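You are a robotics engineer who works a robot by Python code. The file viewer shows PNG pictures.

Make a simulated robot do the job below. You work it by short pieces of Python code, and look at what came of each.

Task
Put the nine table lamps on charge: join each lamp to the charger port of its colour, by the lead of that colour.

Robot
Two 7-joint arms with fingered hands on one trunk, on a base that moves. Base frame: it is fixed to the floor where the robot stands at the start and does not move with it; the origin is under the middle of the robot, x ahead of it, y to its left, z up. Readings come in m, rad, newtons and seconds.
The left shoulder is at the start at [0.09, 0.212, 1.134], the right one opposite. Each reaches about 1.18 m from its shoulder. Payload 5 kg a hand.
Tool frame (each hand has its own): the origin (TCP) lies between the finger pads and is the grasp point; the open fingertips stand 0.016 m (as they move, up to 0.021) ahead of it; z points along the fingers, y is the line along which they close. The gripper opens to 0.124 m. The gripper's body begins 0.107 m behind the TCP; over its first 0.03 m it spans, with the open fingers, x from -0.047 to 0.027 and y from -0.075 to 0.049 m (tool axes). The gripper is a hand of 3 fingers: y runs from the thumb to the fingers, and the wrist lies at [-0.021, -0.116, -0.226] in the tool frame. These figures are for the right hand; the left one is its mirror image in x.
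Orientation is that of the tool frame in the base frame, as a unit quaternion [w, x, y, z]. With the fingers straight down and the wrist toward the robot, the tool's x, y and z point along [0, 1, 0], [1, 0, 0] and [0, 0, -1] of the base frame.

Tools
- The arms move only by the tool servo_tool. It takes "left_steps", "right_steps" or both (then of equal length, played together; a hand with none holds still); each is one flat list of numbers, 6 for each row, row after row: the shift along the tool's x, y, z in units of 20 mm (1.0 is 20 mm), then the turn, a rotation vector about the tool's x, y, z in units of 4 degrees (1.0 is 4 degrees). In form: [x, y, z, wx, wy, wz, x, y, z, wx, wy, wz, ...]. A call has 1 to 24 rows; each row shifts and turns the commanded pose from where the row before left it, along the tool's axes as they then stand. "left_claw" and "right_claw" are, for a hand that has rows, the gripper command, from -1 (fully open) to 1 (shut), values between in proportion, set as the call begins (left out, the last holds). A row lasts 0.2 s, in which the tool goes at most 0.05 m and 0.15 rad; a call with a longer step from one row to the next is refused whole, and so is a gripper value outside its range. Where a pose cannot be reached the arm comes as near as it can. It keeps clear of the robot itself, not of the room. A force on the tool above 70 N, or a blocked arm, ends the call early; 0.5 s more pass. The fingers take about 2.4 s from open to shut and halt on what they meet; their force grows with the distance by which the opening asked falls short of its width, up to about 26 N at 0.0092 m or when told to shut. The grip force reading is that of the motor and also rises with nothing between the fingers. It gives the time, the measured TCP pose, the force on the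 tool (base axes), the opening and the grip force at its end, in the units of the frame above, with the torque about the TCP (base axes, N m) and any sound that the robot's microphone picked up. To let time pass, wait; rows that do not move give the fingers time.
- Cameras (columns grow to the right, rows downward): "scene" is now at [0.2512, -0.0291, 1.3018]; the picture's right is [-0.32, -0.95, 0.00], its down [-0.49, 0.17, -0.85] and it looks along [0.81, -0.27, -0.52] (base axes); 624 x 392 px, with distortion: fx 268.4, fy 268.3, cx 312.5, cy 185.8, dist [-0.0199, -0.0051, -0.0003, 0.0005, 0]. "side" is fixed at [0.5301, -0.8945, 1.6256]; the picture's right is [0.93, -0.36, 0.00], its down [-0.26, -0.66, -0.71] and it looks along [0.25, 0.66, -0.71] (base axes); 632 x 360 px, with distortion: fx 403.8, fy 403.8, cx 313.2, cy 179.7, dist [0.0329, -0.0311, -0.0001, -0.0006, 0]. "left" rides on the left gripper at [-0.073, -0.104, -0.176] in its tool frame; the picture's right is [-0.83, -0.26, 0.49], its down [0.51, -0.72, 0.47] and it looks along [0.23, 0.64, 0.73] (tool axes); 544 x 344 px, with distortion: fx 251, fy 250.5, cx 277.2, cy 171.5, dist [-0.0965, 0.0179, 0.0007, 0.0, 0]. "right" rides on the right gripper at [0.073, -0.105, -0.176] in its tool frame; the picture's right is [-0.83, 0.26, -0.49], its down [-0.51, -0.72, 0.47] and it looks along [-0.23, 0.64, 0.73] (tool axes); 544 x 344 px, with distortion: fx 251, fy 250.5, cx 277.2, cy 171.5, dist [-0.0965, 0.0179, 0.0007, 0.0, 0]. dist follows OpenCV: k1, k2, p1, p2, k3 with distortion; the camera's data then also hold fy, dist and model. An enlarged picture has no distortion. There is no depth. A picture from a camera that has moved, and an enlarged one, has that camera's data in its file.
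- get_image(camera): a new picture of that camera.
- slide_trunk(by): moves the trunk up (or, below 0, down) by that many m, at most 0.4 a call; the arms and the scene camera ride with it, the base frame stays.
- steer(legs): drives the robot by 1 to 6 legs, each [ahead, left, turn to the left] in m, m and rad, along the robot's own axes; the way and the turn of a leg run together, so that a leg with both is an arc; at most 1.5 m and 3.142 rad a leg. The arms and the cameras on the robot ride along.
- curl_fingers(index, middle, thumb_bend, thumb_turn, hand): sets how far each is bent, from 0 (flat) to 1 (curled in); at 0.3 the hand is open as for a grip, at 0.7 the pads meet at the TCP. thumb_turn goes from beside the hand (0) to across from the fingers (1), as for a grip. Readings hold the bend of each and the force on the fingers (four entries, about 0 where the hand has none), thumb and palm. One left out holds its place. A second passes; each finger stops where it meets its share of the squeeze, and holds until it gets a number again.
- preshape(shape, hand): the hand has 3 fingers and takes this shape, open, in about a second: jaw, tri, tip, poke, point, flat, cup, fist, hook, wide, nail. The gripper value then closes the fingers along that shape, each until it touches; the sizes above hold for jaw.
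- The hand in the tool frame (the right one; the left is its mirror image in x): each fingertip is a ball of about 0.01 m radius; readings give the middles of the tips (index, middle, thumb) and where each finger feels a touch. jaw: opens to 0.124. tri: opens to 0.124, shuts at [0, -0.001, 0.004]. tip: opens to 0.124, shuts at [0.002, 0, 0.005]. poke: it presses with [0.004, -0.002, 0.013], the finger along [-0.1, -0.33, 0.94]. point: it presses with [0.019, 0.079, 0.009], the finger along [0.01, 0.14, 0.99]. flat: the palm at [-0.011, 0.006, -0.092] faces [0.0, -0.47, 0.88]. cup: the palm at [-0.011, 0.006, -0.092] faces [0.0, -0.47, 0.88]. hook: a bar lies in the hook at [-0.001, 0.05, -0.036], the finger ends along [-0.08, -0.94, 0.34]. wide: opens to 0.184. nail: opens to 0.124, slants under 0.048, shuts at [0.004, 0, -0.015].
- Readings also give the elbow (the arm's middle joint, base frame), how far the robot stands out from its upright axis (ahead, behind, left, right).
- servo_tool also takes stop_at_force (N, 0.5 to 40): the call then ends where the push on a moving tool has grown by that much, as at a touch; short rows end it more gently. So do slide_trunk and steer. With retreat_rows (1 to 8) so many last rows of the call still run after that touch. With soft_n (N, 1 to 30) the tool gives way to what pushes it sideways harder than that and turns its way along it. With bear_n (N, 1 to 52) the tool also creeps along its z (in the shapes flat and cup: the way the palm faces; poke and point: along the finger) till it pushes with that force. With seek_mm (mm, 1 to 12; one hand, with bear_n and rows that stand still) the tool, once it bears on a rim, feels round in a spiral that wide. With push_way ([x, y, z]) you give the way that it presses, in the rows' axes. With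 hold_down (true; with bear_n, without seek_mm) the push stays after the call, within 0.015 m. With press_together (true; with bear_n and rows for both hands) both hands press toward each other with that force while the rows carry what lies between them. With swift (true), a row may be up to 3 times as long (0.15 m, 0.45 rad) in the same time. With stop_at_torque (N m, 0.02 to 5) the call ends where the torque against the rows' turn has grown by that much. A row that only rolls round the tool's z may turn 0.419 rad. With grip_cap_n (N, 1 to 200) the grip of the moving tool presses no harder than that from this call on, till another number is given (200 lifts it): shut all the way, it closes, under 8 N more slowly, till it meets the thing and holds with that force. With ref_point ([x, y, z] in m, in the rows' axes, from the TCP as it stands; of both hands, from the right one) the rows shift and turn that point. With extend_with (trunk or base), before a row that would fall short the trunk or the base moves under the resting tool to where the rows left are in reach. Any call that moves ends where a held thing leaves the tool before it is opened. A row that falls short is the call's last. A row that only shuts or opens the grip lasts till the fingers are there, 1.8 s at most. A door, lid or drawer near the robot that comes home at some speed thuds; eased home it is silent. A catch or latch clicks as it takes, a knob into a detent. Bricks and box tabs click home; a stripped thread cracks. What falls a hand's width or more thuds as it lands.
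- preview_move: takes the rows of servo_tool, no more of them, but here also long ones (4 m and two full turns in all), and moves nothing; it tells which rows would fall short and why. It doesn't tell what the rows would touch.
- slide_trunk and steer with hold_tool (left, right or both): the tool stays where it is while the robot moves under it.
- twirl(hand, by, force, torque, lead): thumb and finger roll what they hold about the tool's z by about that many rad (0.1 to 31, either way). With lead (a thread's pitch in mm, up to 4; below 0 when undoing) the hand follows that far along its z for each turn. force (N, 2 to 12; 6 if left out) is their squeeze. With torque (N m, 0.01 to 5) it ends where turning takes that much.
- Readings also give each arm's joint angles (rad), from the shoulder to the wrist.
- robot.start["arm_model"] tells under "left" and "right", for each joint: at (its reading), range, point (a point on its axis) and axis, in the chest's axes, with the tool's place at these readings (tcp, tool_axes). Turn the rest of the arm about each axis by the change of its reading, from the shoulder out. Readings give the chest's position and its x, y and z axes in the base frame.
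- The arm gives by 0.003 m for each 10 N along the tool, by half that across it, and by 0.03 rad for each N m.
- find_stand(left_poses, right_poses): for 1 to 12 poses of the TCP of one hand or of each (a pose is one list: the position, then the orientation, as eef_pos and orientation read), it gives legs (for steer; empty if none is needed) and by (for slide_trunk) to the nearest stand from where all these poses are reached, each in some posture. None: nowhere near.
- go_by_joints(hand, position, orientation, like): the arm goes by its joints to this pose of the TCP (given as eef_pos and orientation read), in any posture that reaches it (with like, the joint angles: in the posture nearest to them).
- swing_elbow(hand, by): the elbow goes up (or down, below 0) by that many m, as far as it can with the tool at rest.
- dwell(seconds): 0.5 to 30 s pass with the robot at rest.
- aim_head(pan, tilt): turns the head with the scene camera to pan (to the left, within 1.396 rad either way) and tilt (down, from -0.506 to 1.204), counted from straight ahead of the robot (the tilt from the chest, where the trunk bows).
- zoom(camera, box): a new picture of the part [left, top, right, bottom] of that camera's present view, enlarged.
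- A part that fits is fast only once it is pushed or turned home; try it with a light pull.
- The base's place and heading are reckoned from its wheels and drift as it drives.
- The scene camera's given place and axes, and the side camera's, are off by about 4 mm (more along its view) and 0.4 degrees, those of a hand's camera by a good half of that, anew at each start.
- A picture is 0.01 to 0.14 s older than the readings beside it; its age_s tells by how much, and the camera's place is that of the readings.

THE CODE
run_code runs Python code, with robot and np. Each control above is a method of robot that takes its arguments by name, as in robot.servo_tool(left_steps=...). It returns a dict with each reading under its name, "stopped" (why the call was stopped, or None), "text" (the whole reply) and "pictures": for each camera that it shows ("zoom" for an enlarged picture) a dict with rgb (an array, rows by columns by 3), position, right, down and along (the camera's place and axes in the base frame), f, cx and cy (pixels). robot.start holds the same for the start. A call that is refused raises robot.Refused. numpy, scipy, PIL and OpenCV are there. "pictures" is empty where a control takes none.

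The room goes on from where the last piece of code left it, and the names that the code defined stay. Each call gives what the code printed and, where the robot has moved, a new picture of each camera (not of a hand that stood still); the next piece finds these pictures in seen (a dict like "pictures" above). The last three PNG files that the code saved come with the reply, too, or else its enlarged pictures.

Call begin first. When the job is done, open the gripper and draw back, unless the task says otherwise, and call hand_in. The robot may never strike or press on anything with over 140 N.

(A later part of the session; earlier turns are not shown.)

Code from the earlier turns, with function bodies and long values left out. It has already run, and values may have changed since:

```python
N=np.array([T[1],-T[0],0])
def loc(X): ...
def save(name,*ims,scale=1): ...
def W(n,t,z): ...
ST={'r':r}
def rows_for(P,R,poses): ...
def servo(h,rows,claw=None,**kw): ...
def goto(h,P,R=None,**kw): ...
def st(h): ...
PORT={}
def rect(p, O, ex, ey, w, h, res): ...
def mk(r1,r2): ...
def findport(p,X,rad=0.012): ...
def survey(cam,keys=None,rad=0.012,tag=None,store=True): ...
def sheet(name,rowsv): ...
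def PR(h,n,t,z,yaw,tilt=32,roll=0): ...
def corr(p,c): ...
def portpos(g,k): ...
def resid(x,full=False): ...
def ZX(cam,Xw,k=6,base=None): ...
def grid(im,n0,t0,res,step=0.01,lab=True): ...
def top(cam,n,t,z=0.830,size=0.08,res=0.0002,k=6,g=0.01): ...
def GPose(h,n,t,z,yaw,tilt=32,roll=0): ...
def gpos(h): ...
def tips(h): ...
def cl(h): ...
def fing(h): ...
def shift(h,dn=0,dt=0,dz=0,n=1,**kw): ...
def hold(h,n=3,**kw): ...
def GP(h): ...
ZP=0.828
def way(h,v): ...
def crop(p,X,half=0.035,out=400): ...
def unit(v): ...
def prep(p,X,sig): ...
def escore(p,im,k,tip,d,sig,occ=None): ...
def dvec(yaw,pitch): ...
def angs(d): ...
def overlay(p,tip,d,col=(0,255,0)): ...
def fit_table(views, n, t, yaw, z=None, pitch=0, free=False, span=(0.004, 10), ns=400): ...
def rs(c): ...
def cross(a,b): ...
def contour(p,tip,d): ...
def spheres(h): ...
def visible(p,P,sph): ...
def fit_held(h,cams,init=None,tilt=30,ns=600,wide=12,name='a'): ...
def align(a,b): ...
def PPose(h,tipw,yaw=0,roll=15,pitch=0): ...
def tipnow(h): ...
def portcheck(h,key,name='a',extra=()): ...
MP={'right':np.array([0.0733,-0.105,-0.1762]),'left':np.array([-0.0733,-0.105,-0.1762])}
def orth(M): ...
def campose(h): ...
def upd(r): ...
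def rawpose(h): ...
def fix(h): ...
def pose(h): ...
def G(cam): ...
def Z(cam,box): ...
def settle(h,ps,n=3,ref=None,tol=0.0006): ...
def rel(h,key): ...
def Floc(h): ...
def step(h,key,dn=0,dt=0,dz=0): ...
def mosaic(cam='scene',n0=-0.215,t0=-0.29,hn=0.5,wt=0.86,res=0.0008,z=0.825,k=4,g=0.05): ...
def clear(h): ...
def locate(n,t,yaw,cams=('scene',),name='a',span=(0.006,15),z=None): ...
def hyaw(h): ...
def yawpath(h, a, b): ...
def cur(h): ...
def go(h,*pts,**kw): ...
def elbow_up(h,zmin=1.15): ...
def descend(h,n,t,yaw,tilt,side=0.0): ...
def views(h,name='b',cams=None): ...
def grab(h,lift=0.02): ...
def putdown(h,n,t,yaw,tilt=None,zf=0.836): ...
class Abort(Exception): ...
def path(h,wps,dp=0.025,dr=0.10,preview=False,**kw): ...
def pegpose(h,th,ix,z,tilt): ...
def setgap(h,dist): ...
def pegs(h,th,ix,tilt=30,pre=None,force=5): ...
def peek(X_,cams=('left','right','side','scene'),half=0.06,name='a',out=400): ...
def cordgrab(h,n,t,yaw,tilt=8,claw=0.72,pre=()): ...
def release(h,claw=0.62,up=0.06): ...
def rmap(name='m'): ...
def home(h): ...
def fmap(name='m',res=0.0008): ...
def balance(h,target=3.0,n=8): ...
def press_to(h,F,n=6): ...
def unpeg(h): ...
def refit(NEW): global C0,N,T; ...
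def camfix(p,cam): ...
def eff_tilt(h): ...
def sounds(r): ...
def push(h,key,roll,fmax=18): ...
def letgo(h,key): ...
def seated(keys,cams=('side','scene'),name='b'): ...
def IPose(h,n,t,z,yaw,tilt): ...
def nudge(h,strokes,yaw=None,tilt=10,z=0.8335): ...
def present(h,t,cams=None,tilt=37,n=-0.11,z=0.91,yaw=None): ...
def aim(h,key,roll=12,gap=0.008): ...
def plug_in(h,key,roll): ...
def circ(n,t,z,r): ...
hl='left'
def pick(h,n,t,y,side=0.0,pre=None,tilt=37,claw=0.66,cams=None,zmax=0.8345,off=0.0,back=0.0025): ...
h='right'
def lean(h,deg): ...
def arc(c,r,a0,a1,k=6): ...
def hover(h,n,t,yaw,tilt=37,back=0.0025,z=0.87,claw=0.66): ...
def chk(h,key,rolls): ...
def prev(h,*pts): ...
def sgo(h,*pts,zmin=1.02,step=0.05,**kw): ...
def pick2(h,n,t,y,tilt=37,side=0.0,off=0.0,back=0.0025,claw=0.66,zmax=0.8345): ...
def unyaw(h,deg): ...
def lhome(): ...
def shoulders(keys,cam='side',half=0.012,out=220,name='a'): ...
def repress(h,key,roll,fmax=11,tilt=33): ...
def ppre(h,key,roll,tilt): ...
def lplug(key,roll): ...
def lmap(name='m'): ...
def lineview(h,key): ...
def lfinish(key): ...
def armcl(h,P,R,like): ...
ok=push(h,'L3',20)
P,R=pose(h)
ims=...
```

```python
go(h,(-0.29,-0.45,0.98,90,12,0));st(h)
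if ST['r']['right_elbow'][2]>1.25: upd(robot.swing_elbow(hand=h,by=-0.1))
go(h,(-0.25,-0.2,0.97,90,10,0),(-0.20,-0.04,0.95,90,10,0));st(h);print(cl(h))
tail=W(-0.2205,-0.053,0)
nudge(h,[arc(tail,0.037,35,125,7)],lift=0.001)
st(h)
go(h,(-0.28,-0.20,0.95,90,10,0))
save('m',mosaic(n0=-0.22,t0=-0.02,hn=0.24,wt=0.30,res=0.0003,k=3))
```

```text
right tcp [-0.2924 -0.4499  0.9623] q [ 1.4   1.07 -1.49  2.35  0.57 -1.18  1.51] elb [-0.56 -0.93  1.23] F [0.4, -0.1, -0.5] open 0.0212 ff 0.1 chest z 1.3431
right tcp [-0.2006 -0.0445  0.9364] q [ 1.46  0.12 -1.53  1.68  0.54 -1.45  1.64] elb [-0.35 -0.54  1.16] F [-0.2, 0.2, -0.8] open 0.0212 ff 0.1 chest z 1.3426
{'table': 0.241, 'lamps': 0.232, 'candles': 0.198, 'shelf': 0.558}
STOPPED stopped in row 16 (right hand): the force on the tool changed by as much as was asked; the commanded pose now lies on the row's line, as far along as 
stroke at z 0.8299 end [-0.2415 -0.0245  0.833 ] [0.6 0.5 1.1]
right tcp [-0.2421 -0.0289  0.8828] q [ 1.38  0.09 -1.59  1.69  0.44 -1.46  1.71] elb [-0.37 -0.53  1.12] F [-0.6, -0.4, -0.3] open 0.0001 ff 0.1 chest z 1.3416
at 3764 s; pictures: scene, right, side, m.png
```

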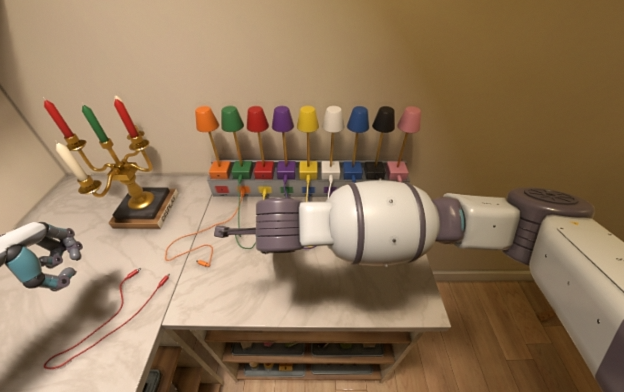

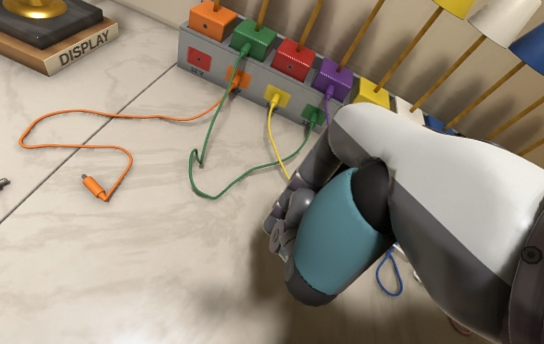

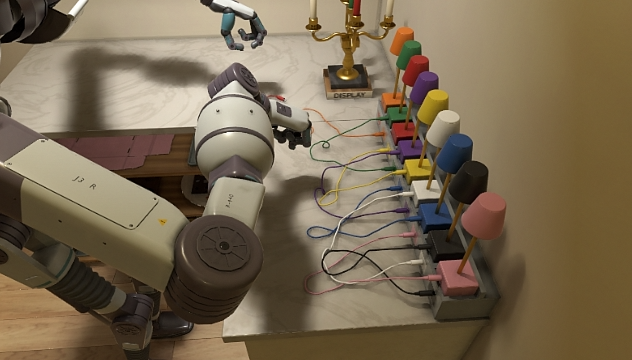

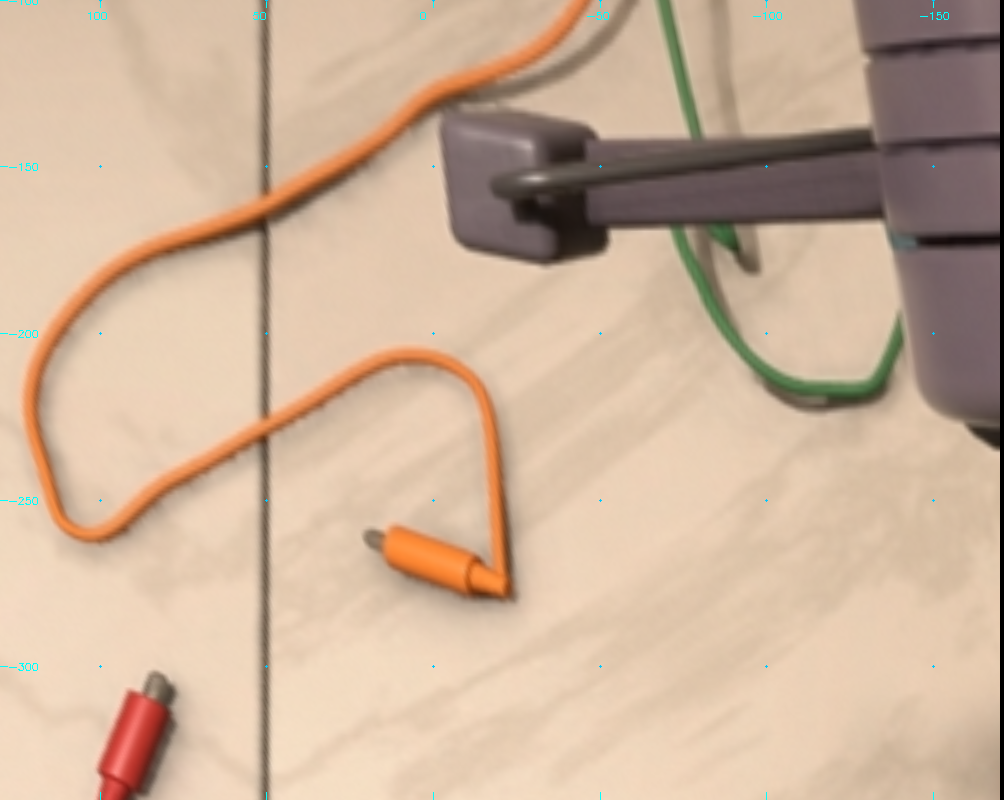

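```python
c=cur(hl);print(c)
for (n_,t_,y_) in [(-0.35,-0.2,-150),(-0.33,-0.17,-150),(-0.35,-0.2,-40),(-0.33,-0.2,-10)]:
    print(n_,t_,y_,prev(hl,(-0.35,0.0,0.98,-90,14,0),(n_,t_,0.95,y_,25,0),(n_,t_,0.87,y_,37,0),(n_,t_,0.832,y_,37,0)).split('\n')[0])
print(prev(h,(-0.268,-0.002,0.87,69,15,0),(-0.268,-0.002,0.832,69,15,0),(-0.28,-0.02,0.9,100,15,0),(-0.33,-0.12,0.9,170,15,0),(-0.35,-0.2,0.87,210,15,0),(-0.35,-0.2,0.832,210,15,0)))
```

```text
[ -0.4003   0.1699   1.0304 -69.7778  20.2007   0.1357]
-0.35 -0.2 -150 every row is in reach
-0.33 -0.17 -150 every row is in reach
-0.35 -0.2 -40 left hand would fall short: row 9, 10 (row 9: the arm would meet the other arm; short by 0.021 m and 0.087 rad; another posture of the arm reaches the last pose; with extend_with the robot looks for a place from which the rows are in reach)
-0.33 -0.2 -10 left hand would fall short: row 10, 11, 12, 13, 14, 15, 16 (row 10: the arm would meet the other arm; short by 0.027 m and 0.192 rad; another posture of the arm reaches the last pose; with extend_with the robot looks for a place from which the rows are in reach)
every row is in reach
right
at 3764 s; pictures: scene, side
```

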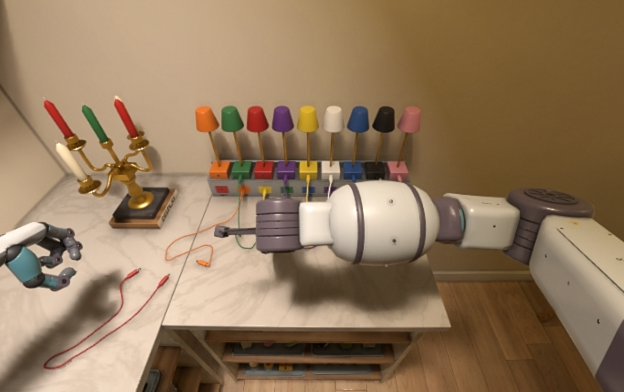

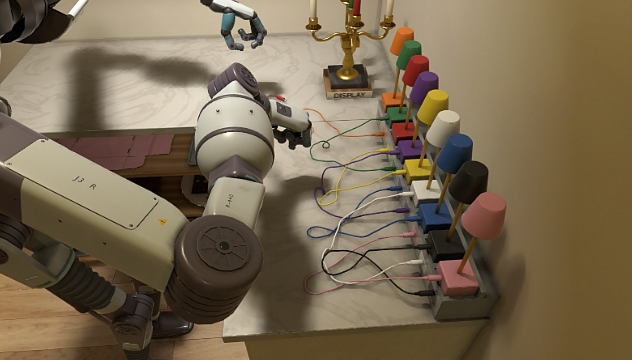

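```python
upd(robot.preshape(shape='nail',hand=h));hold(h,3,claw=0.66)
n,t,y=locate(-0.268,-0.002,69)
go(h,(n,t,0.93,y,15,0));elbow_up(h);go(h,(n,t,0.87,y,15,0),dp=0.015);st(h);print(cl(h))
ok=pick2(h,n,t,y,tilt=15,back=0.0);print(ok)
```

```text
plug middle [-0.2706 -0.0025] yaw 70.5 score 50
right tcp [-0.2677 -0.0033  0.8573] q [ 1.39 -0.03 -1.7   1.63  0.42 -1.61  2.16] elb [-0.37 -0.48  1.12] F [0.4, 0.6, 1.6] open 0.0205 ff 0.0 chest z 1.3412
{'table': 0.153, 'lamps': 0.291, 'candles': 0.201, 'shelf': 0.566}
STOPPED stopped in row 16 (right hand): the force on the tool changed by as much as was asked; the commanded pose now lies on the row's line, as far along as 
down at [-0.2707 -0.0017  0.8311]
tips [0.0046, 0.0201, -0.0147] [0.0021, -0.021, -0.0162] ff [0.0, 0.0, 0.0, 0.1, 2.6, 0.0] touch [None, None, [-0.0035, -0.0129, -0.0048]] open 0.0213 grip 0.0 F [-0.4, 1.01, 2.7]
tips [0.0069, 0.0103, -0.014] [0.0017, -0.0137, -0.0168] ff [9.1, 0.0, 0.0, 0.1, 9.1, 0.1] touch [[0.0051, 0.0049, -0.0107], None, [0.0034, -0.0071, -0.012]] open 0.0033 grip 11.4 F [-0.11, 0.15, -0.76]
right tcp [-0.2688 -0.0041  0.8432] q [ 1.32 -0.02 -1.65  1.61  0.35 -1.61  2.1 ] elb [-0.39 -0.48  1.09] F [0.3, 0.4, -0.3] open 0.0033 ff 11.6 chest z 1.3414
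True
at 3788 s; pictures: scene, right, side, a.png, b.png
```

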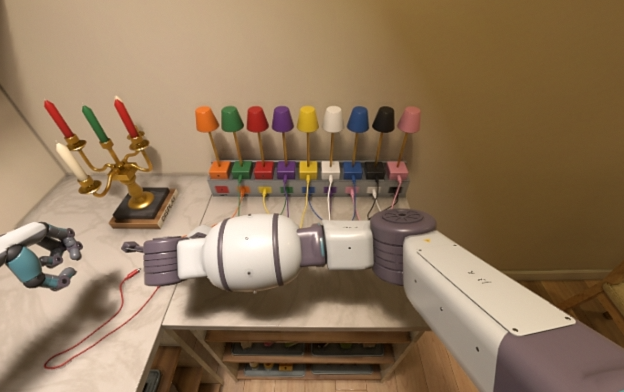

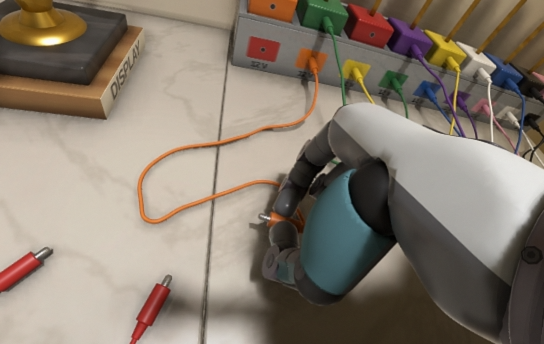

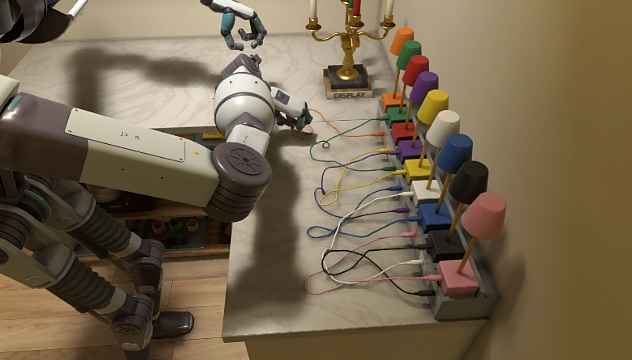

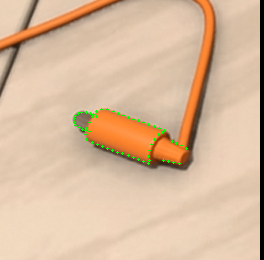

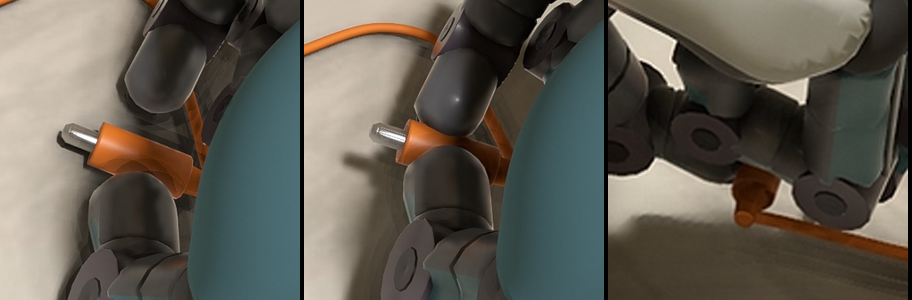

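```python
go(h,(-0.28,-0.02,0.89,90,15,0),dp=0.012);elbow_up(h,1.16)
go(h,(-0.32,-0.10,0.89,140,15,0),dp=0.015,dr=0.08);print(cl(h))
go(h,(-0.36,-0.26,0.885,205,15,0),dp=0.015,dr=0.08);st(h);print(cl(h))
fmap('m')
```

```text
{'table': 0.17, 'lamps': 0.25, 'candles': 0.345, 'shelf': 0.726}
right tcp [-0.3605 -0.2576  0.8708] q [ 1.68  0.48 -1.91  1.75  2.06 -0.92 -0.94] elb [-0.37 -0.72  1.25] F [0.6, -0.1, -0.1] open 0.0036 ff 11.3 chest z 1.343
{'table': 0.169, 'lamps': 0.172, 'candles': 0.403, 'shelf': 0.807}
at 3796 s; pictures: scene, right, side, m.png
```

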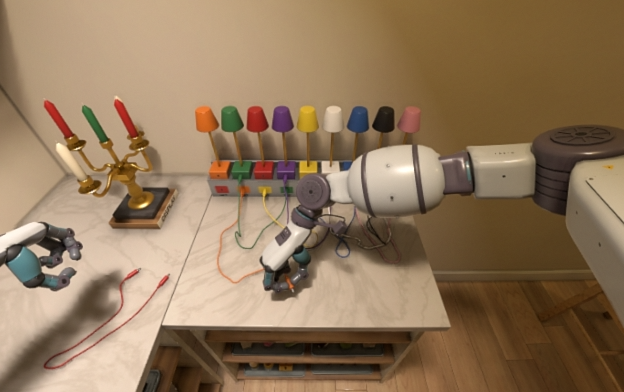

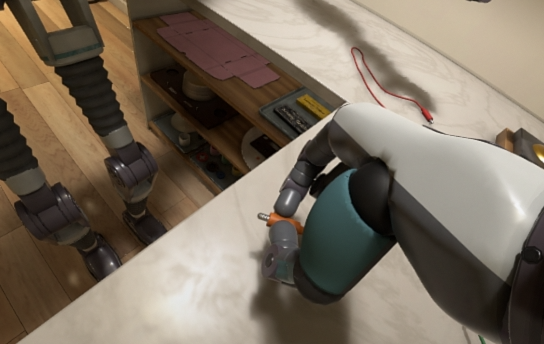

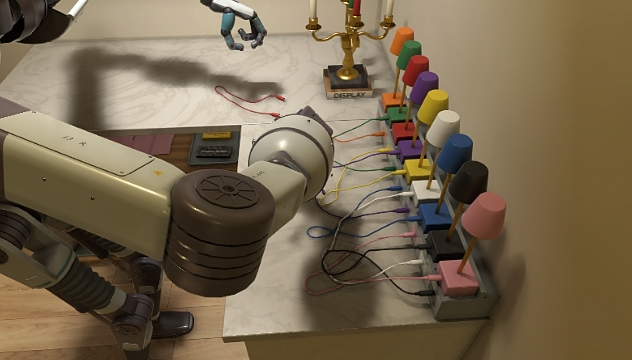

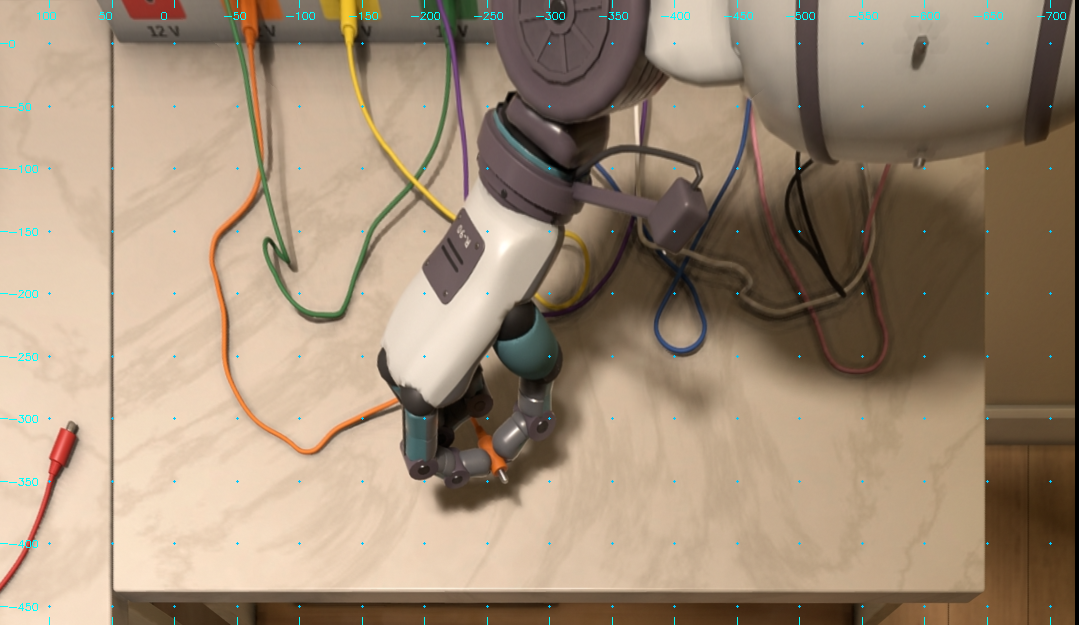

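```python
putdown(h,-0.36,-0.26,208,15,zf=0.833)
go(h,(-0.35,-0.28,0.95,190,15,0),(-0.32,-0.40,0.98,110,15,0));home(h)
fmap('m');lmap('m2')
print(locate(-0.36,-0.26,205))
```

```text
put [-0.3618 -0.2593  0.8336] []
plug middle [-0.3584 -0.2614] yaw 207.9 score 49
(np.float64(-0.35835567157832576), np.float64(-0.26136425580767864), np.float64(207.88881490451058))
at 3812 s; pictures: scene, right, side, m.png, m2.png, a.png
```

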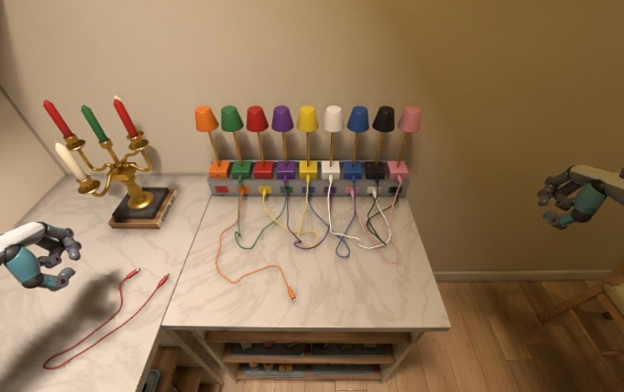

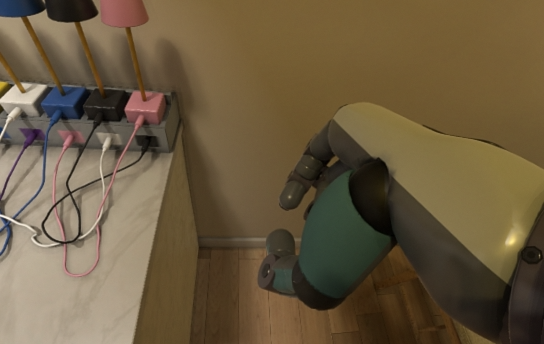

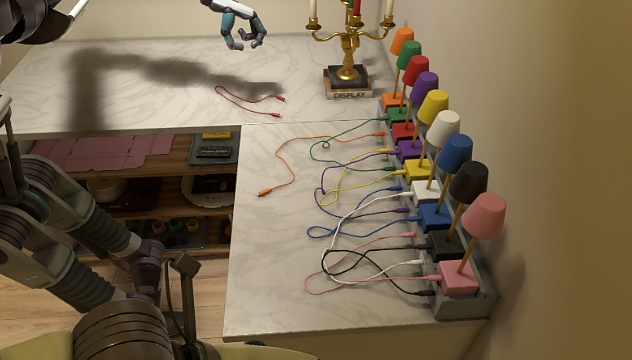

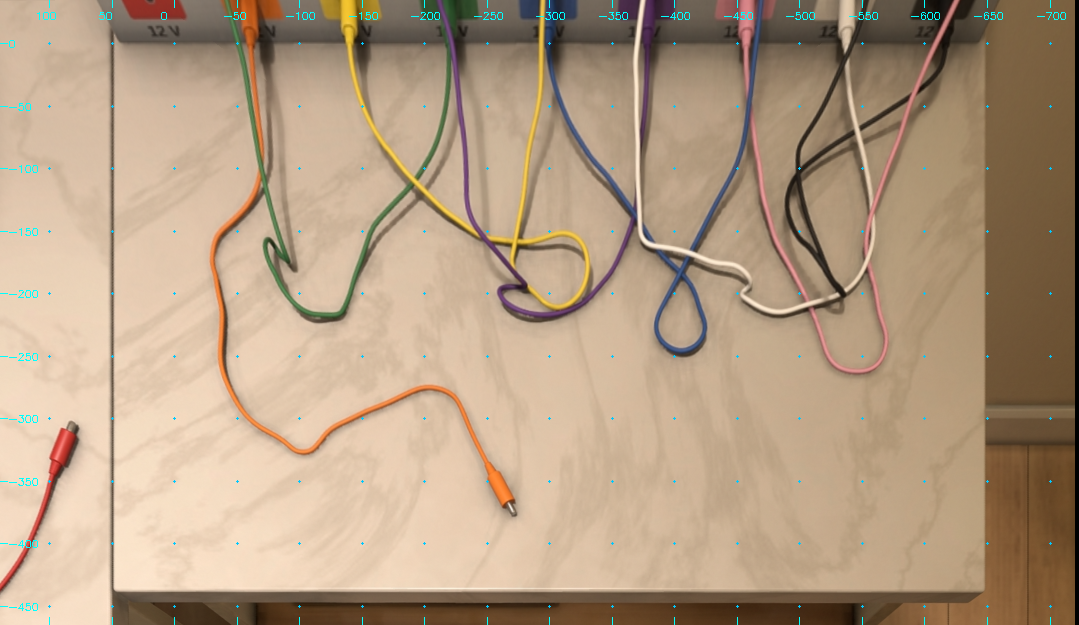

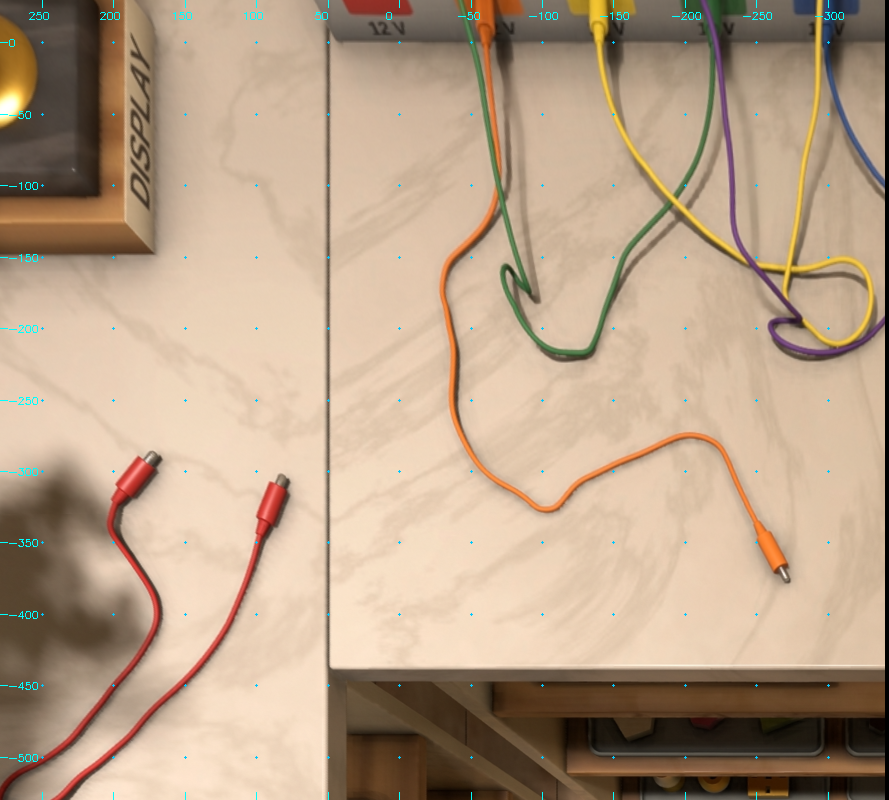

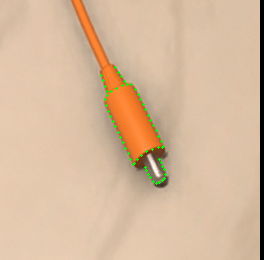

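```python
n,t,y=locate(-0.322,0.089,-22,cams=('scene','side'))
print(prev(hl,(n,t,0.95,y,30,0),(n,t,0.875,y,39,0),(n,t,0.832,y,39,0)))
st(hl)
upd(robot.swing_elbow(hand=hl,by=-0.08));st(hl)
```

```text
plug middle [-0.3248  0.0877] yaw -22.7 score 51
every row is in reach
left 
left tcp [-0.3998  0.1671  1.0161] q [ 1.9   1.96 -1.91  2.33  1.04 -0.69  1.02] elb [-0.96  0.35  1.32] F [0.2, -0.6, -1.1] open 0.021 ff 0.0 chest z 1.3403
left tcp [-0.3997  0.1675  1.0154] q [ 2.28  2.05 -2.17  2.33  1.07 -0.86  0.89] elb [-0.97  0.33  1.24] F [-0.6, -0.5, -0.3] open 0.021 ff 0.1 chest z 1.3418
at 3814 s; pictures: scene, side, a.png
```

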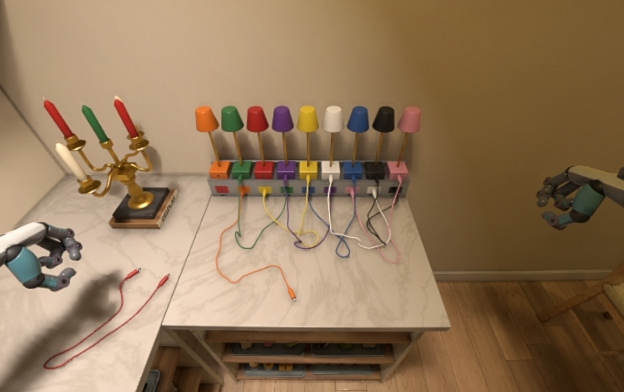

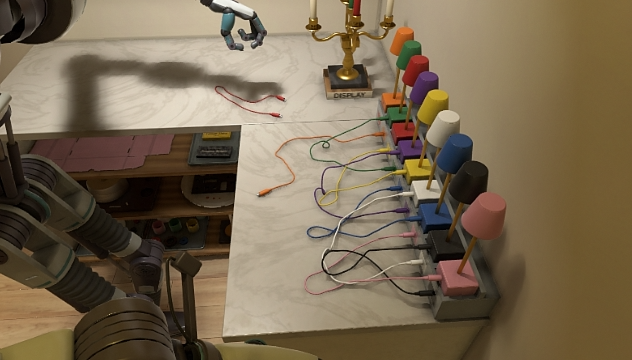

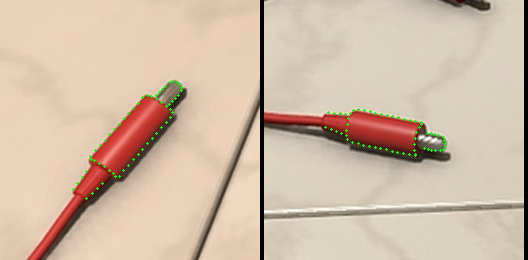

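```python
n,t,y=locate(-0.3248,0.0877,-22.7)
sgo(hl,(n,t,0.96,-45,28,0),(n,t,0.93,y,37,0),(n,t,0.875,y,37,0),step=0.1)
peek(W(n,t,ZP),cams=(hl,'side'),half=0.05,name='b',out=360);
```

```text
plug middle [-0.3246  0.0877] yaw -22.6 score 51
left tcp [-0.3201  0.0847  0.8613] q [ 1.62  1.35 -2.19  2.28 -0.04 -1.28  2.97] elb [-0.68  0.36  1.28] F [-0.2, -1.3, 0.2] open 0.021 ff 0.0 chest z 1.3414
{'table': 0.121, 'lamps': 0.384, 'candles': 0.266, 'shelf': 0.143}
at 3820 s; pictures: scene, left, side, a.png, b.png
```

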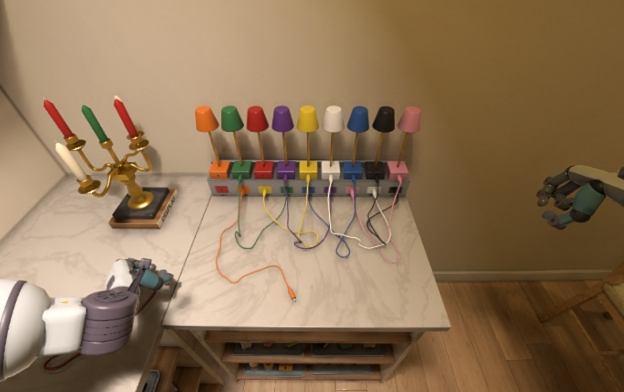

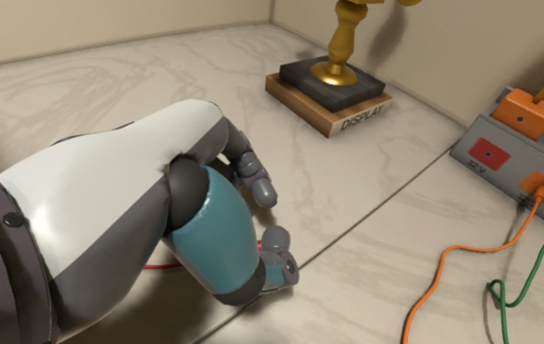

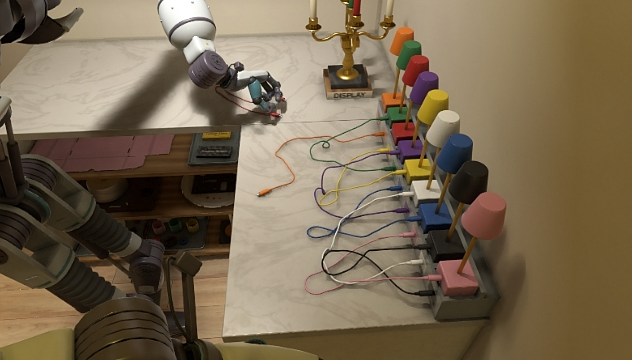

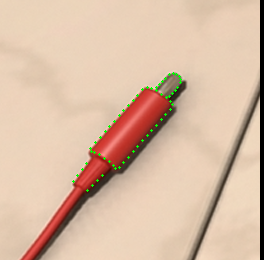

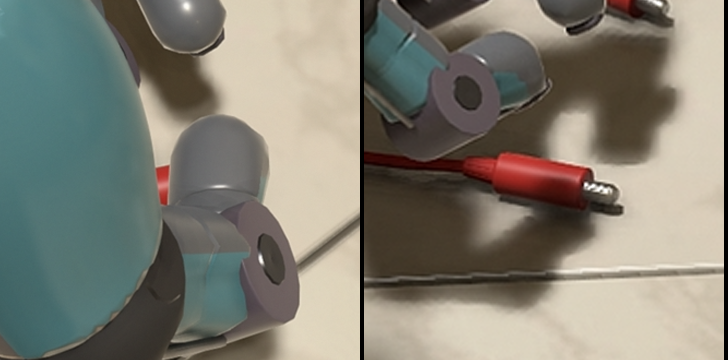

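```python
print(prev(hl,(n,t,0.832,y,37,0)))
ok=pick2(hl,n,t,y,tilt=37,back=0.0015);print(ok);print(cl(hl))
```

```text
every row is in reach
left 
STOPPED stopped in row 15 (left hand): the force on the tool changed by as much as was asked; the commanded pose now lies on the row's line, as far along as t
down at [-0.3264  0.088   0.8308]
tips [-0.0045, 0.0208, -0.0138] [-0.004, -0.0209, -0.0153] ff [0.1, 0.0, 0.1, 0.0, 1.1, 0.0] touch [None, None, [0.0031, -0.0237, -0.0061]] open 0.0209 grip 0.0 F [0.09, -0.5, 1.17]
tips [-0.0075, 0.0097, -0.0132] [-0.0033, -0.0145, -0.017] ff [9.8, 0.0, 0.1, 0.0, 9.2, 0.1] touch [[-0.0038, 0.004, -0.0075], None, [-0.0049, -0.0082, -0.0074]] open 0.0016 grip 11.7 F [0.12, 0.14, -0.1]
left tcp [-0.32    0.0876  0.8453] q [ 1.37  1.35 -1.96  2.26 -0.07 -1.28  2.94] elb [-0.69  0.35  1.26] F [-0.6, -0.7, 0.6] open 0.0016 ff 12.4 chest z 1.3411
True
{'table': 0.105, 'lamps': 0.385, 'candles': 0.267, 'shelf': 0.164}
at 3836 s; pictures: scene, left, side, b.png
```

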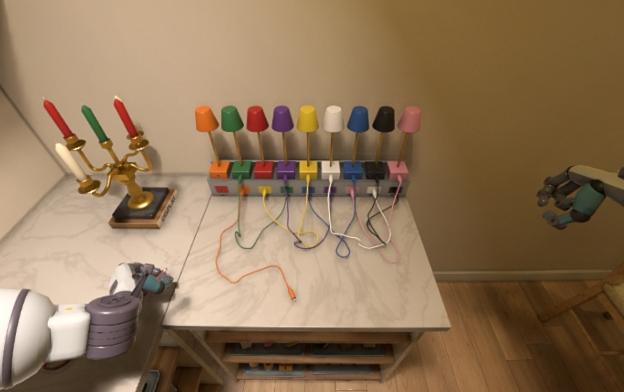

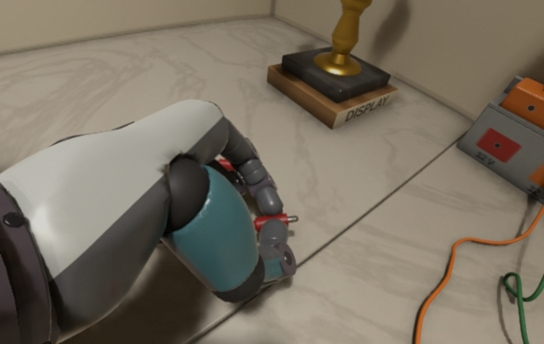

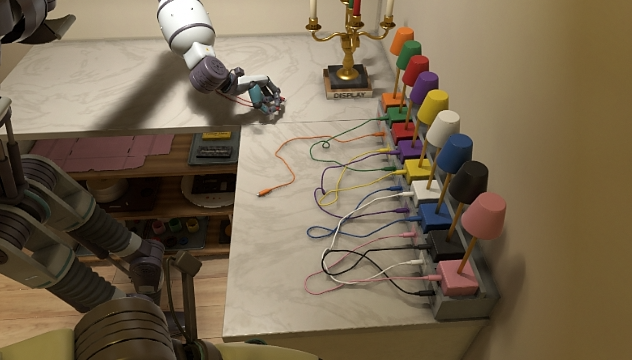

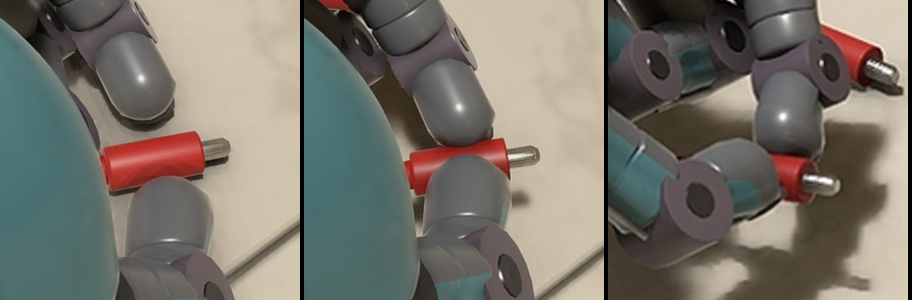

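```python
fix(hl);fit_held(hl,[hl,'side'],tilt=35,wide=15,name='c');print('eff tilt %.1f'%eff_tilt(hl))
```

```text
held: along 22.6 mm, off 0.4 1.9 mm, yaw -6.0, droop -4.9 deg; tip [-0.3052  0.0768  0.856 ] [-28.4   7. ] 72.2
eff tilt 30.2
at 3836 s; pictures: c.png
```

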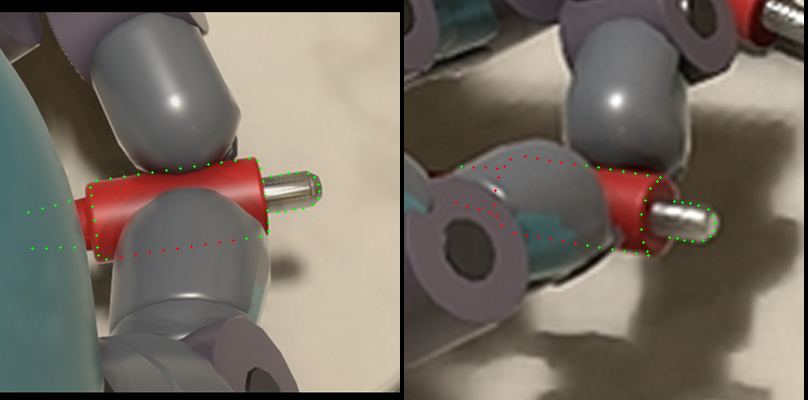

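```python
g=gpos(hl);print(g)
shift(hl,dz=0.8325-g[2],n=8,stop_at_force=3);r=hold(hl,6,claw=0.66);print(gpos(hl),sounds(r))
g=gpos(hl)
shift(hl,dz=0.04,n=5)
ok=pick2(hl,g[0],g[1],y,tilt=37,back=0.0022);print(ok)
fix(hl);fit_held(hl,[hl,'side'],tilt=35,wide=15,name='c');print('eff tilt %.1f'%eff_tilt(hl))
```

```text
[-0.3258  0.0889  0.8597]
[-0.3257  0.0872  0.8313] []
STOPPED stopped in row 15 (left hand): the force on the tool changed by as much as was asked; the commanded pose now lies on the row's line, as far along as t
down at [-0.3283  0.087   0.8313]
tips [-0.0051, 0.0199, -0.0155] [-0.0028, -0.0207, -0.0158] ff [0.0, 0.0, 0.0, 0.0, 2.7, 0.0] touch [None, None, [0.0028, -0.0222, -0.006]] open 0.0213 grip 0.0 F [-0.09, 0.21, 2.55]
tips [-0.0066, 0.0094, -0.0148] [-0.0037, -0.0152, -0.0161] ff [9.8, 0.0, 0.1, 0.0, 9.7, 0.0] touch [[-0.0028, 0.004, -0.0082], None, [-0.0043, -0.0074, -0.0091]] open 0.0029 grip 11.5 F [-0.05, 0.1, -0.29]
left tcp [-0.3227  0.0863  0.8447] q [ 1.37  1.36 -1.95  2.26 -0.07 -1.26  2.92] elb [-0.69  0.36  1.26] F [0.1, 0.0, 0.3] open 0.0029 ff 12.3 chest z 1.3402
True
held: along 25.0 mm, off -0.0 -0.8 mm, yaw -2.8, droop 0.9 deg; tip [-0.3058  0.0747  0.8558] [-25.8   0.9] 70.9
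eff tilt 35.9
at 3859 s; pictures: scene, side, b.png, c.png
```

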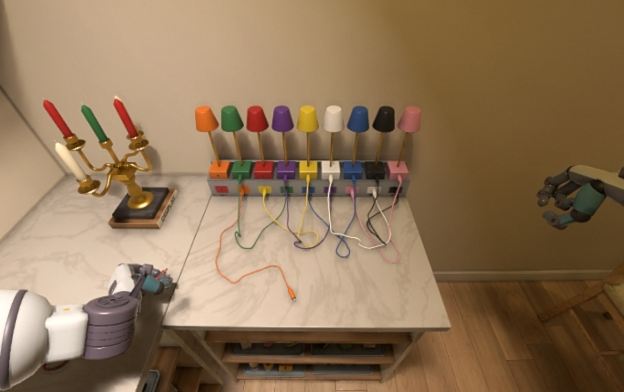

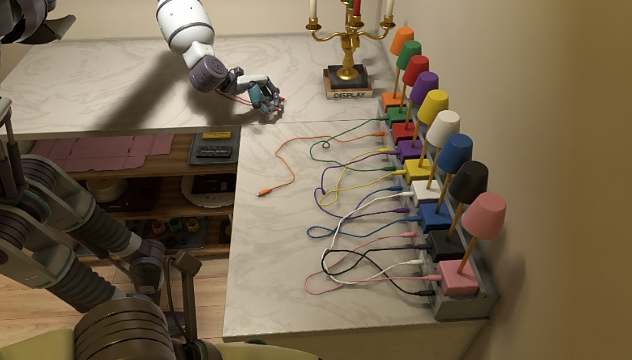

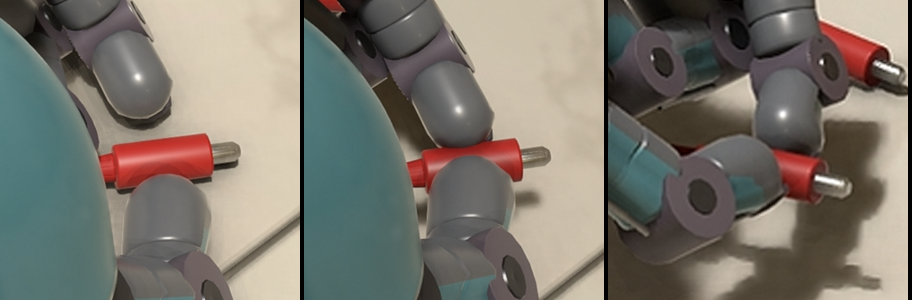

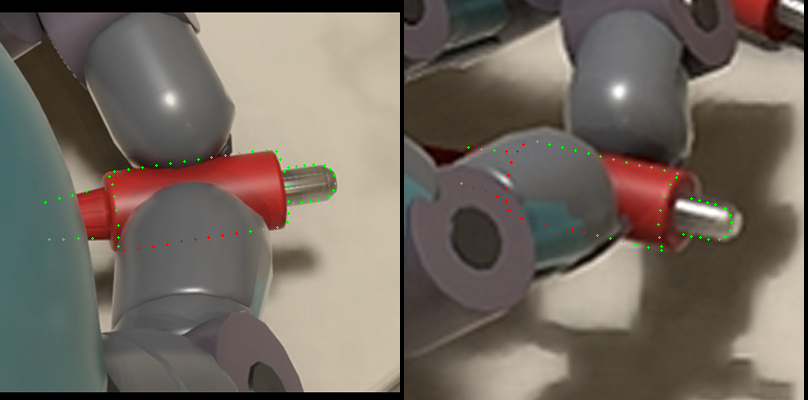

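```python
sgo(hl,(-0.33,0.07,0.885,-30,35,0),(-0.355,-0.06,0.895,-45,33,0),step=0.05)
print(ST['r']['left_finger forces'])
save('m',mosaic(n0=-0.30,t0=0.05,hn=0.60,wt=0.70,res=0.0007,k=4))
peek(W(-0.38,0.15,0.83),cams=('side',),half=0.22,name='b',out=700);
```

```text
left tcp [-0.3483 -0.0622  0.8801] q [ 1.43  1.26 -1.97  2.43 -0.05 -1.27  2.64] elb [-0.65  0.34  1.25] F [0.5, 0.2, -0.4] open 0.0023 ff 11.9 chest z 1.3388
{'table': 0.15, 'lamps': 0.427, 'candles': 0.32, 'shelf': 0.185}
[10.4, 0.0, 0.1, 0.0, 9.9, 0.0]
at 3862 s; pictures: scene, left, side, m.png, b.png
```

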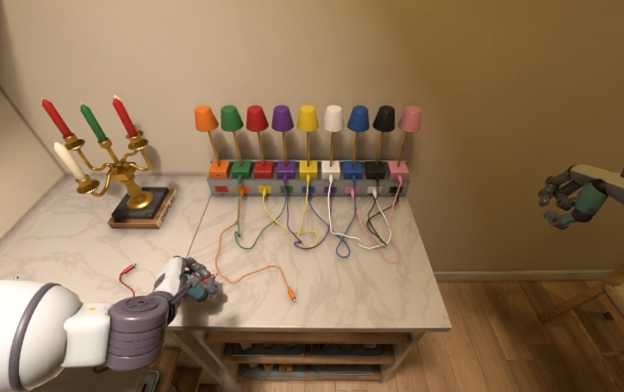

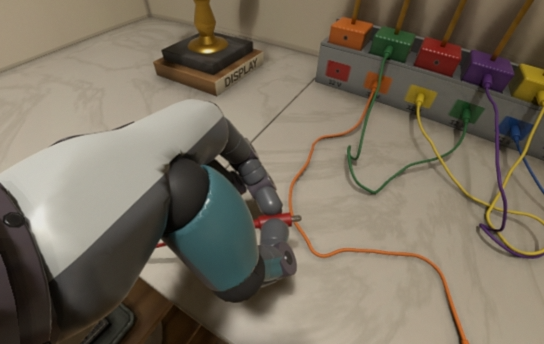

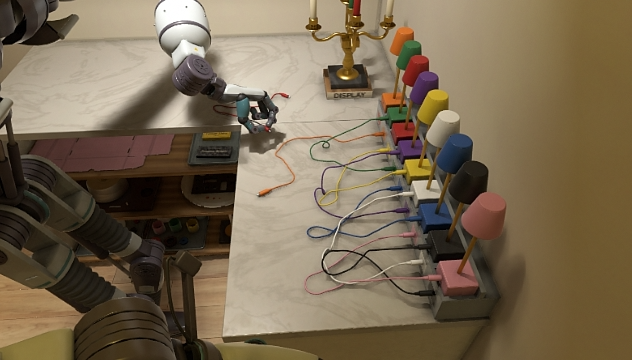

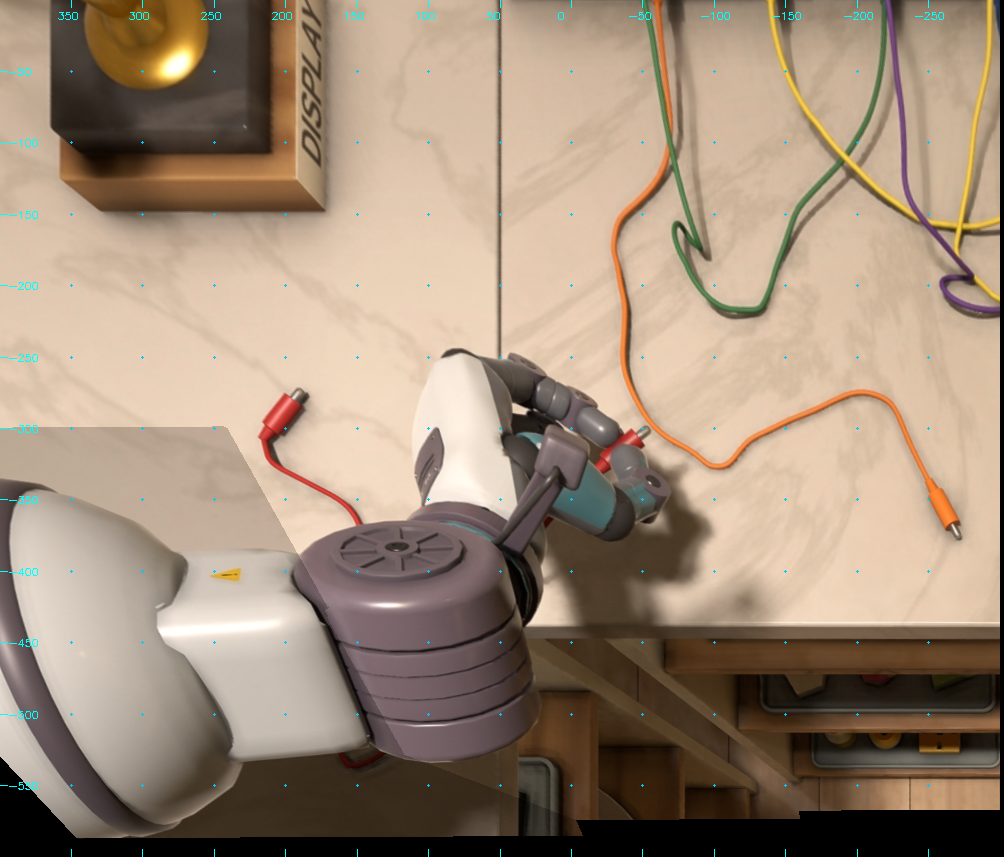

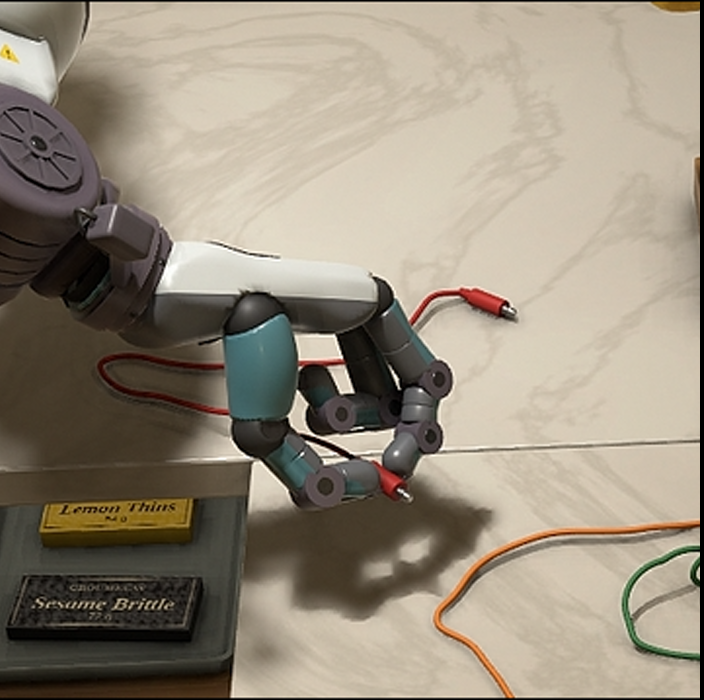

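```python
sgo(hl,(-0.36,0.0,0.97,-45,30,0),(-0.37,0.06,1.08,-45,28,0),step=0.06)
print(ST['r']['left_finger forces'])
peek(W(-0.38,0.12,0.92),cams=('side',),half=0.24,name='b',out=700);
```

```text
Traceback (most recent call last):
  File "code255", line 1, in <module>
    sgo(hl,(-0.36,0.0,0.97,-45,30,0),(-0.37,0.06,1.08,-45,28,0),step=0.06)
    ~~~^^^^^^^^^^^^^^^^^^^^^^^^^^^^^^^^^^^^^^^^^^^^^^^^^^^^^^^^^^^^^^^^^^^
  File "code189", line 7, in sgo
    go(h,tuple(a+(b-a)*i/k),**kw)
    ~~^^^^^^^^^^^^^^^^^^^^^^^^^^^
  File "code45", line 43, in go
    return path(h,w,**kw)
  File "code49", line 20, in path
    if bad and np.linalg.norm(pose(h)[0]-poses[min(i+24,len(poses))-1][0])>0.008: raise Abort(bad[0])
                                                                                  ^^^^^^^^^^^^^^^^^^^
Abort: left hand out of reach, approached as far as the arm can: row 1 (row 1: joint 4 at its end (1 is at the shoulder); short by 0.012 m and 0.0 rad)
at 3865 s; pictures: scene, left, side
```

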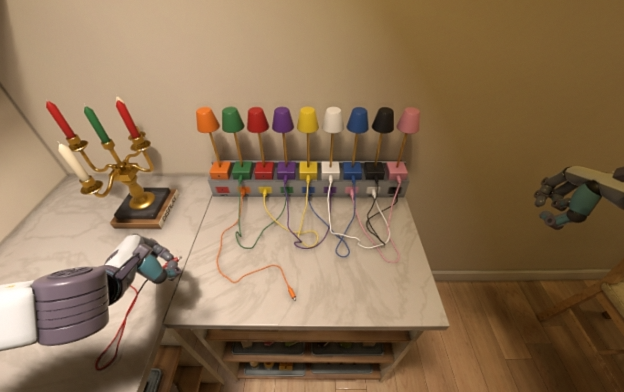

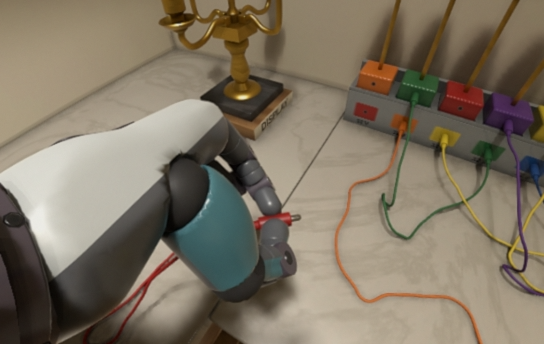

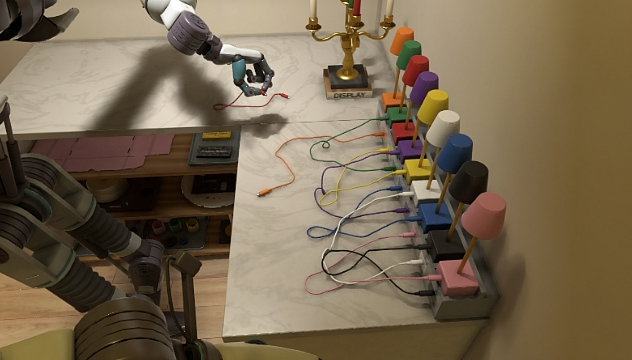

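```python
st(hl);print(cur(hl),cl(hl))
print(prev(hl,(-0.32,0.03,1.03,-45,28,0),(-0.28,0.04,1.09,-45,26,0),(-0.22,0.03,1.09,-40,26,0)))
peek(W(-0.38,0.12,0.92),cams=('side',),half=0.24,name='b',out=700);
```

```text
left tcp [-0.3547  0.0044  0.9626] q [ 1.53  1.49 -1.88  2.51  0.17 -1.16  2.4 ] elb [-0.74  0.37  1.31] F [0.1, 0.0, 0.2] open 0.0026 ff 11.4 chest z 1.3451
[ -0.3582   0.0064   0.9776 -45.0328  29.6203  -0.1288] {'table': 0.236, 'lamps': 0.427, 'candles': 0.303, 'shelf': 0.117}
every row is in reach
left
at 3865 s; pictures: scene, side, b.png
```

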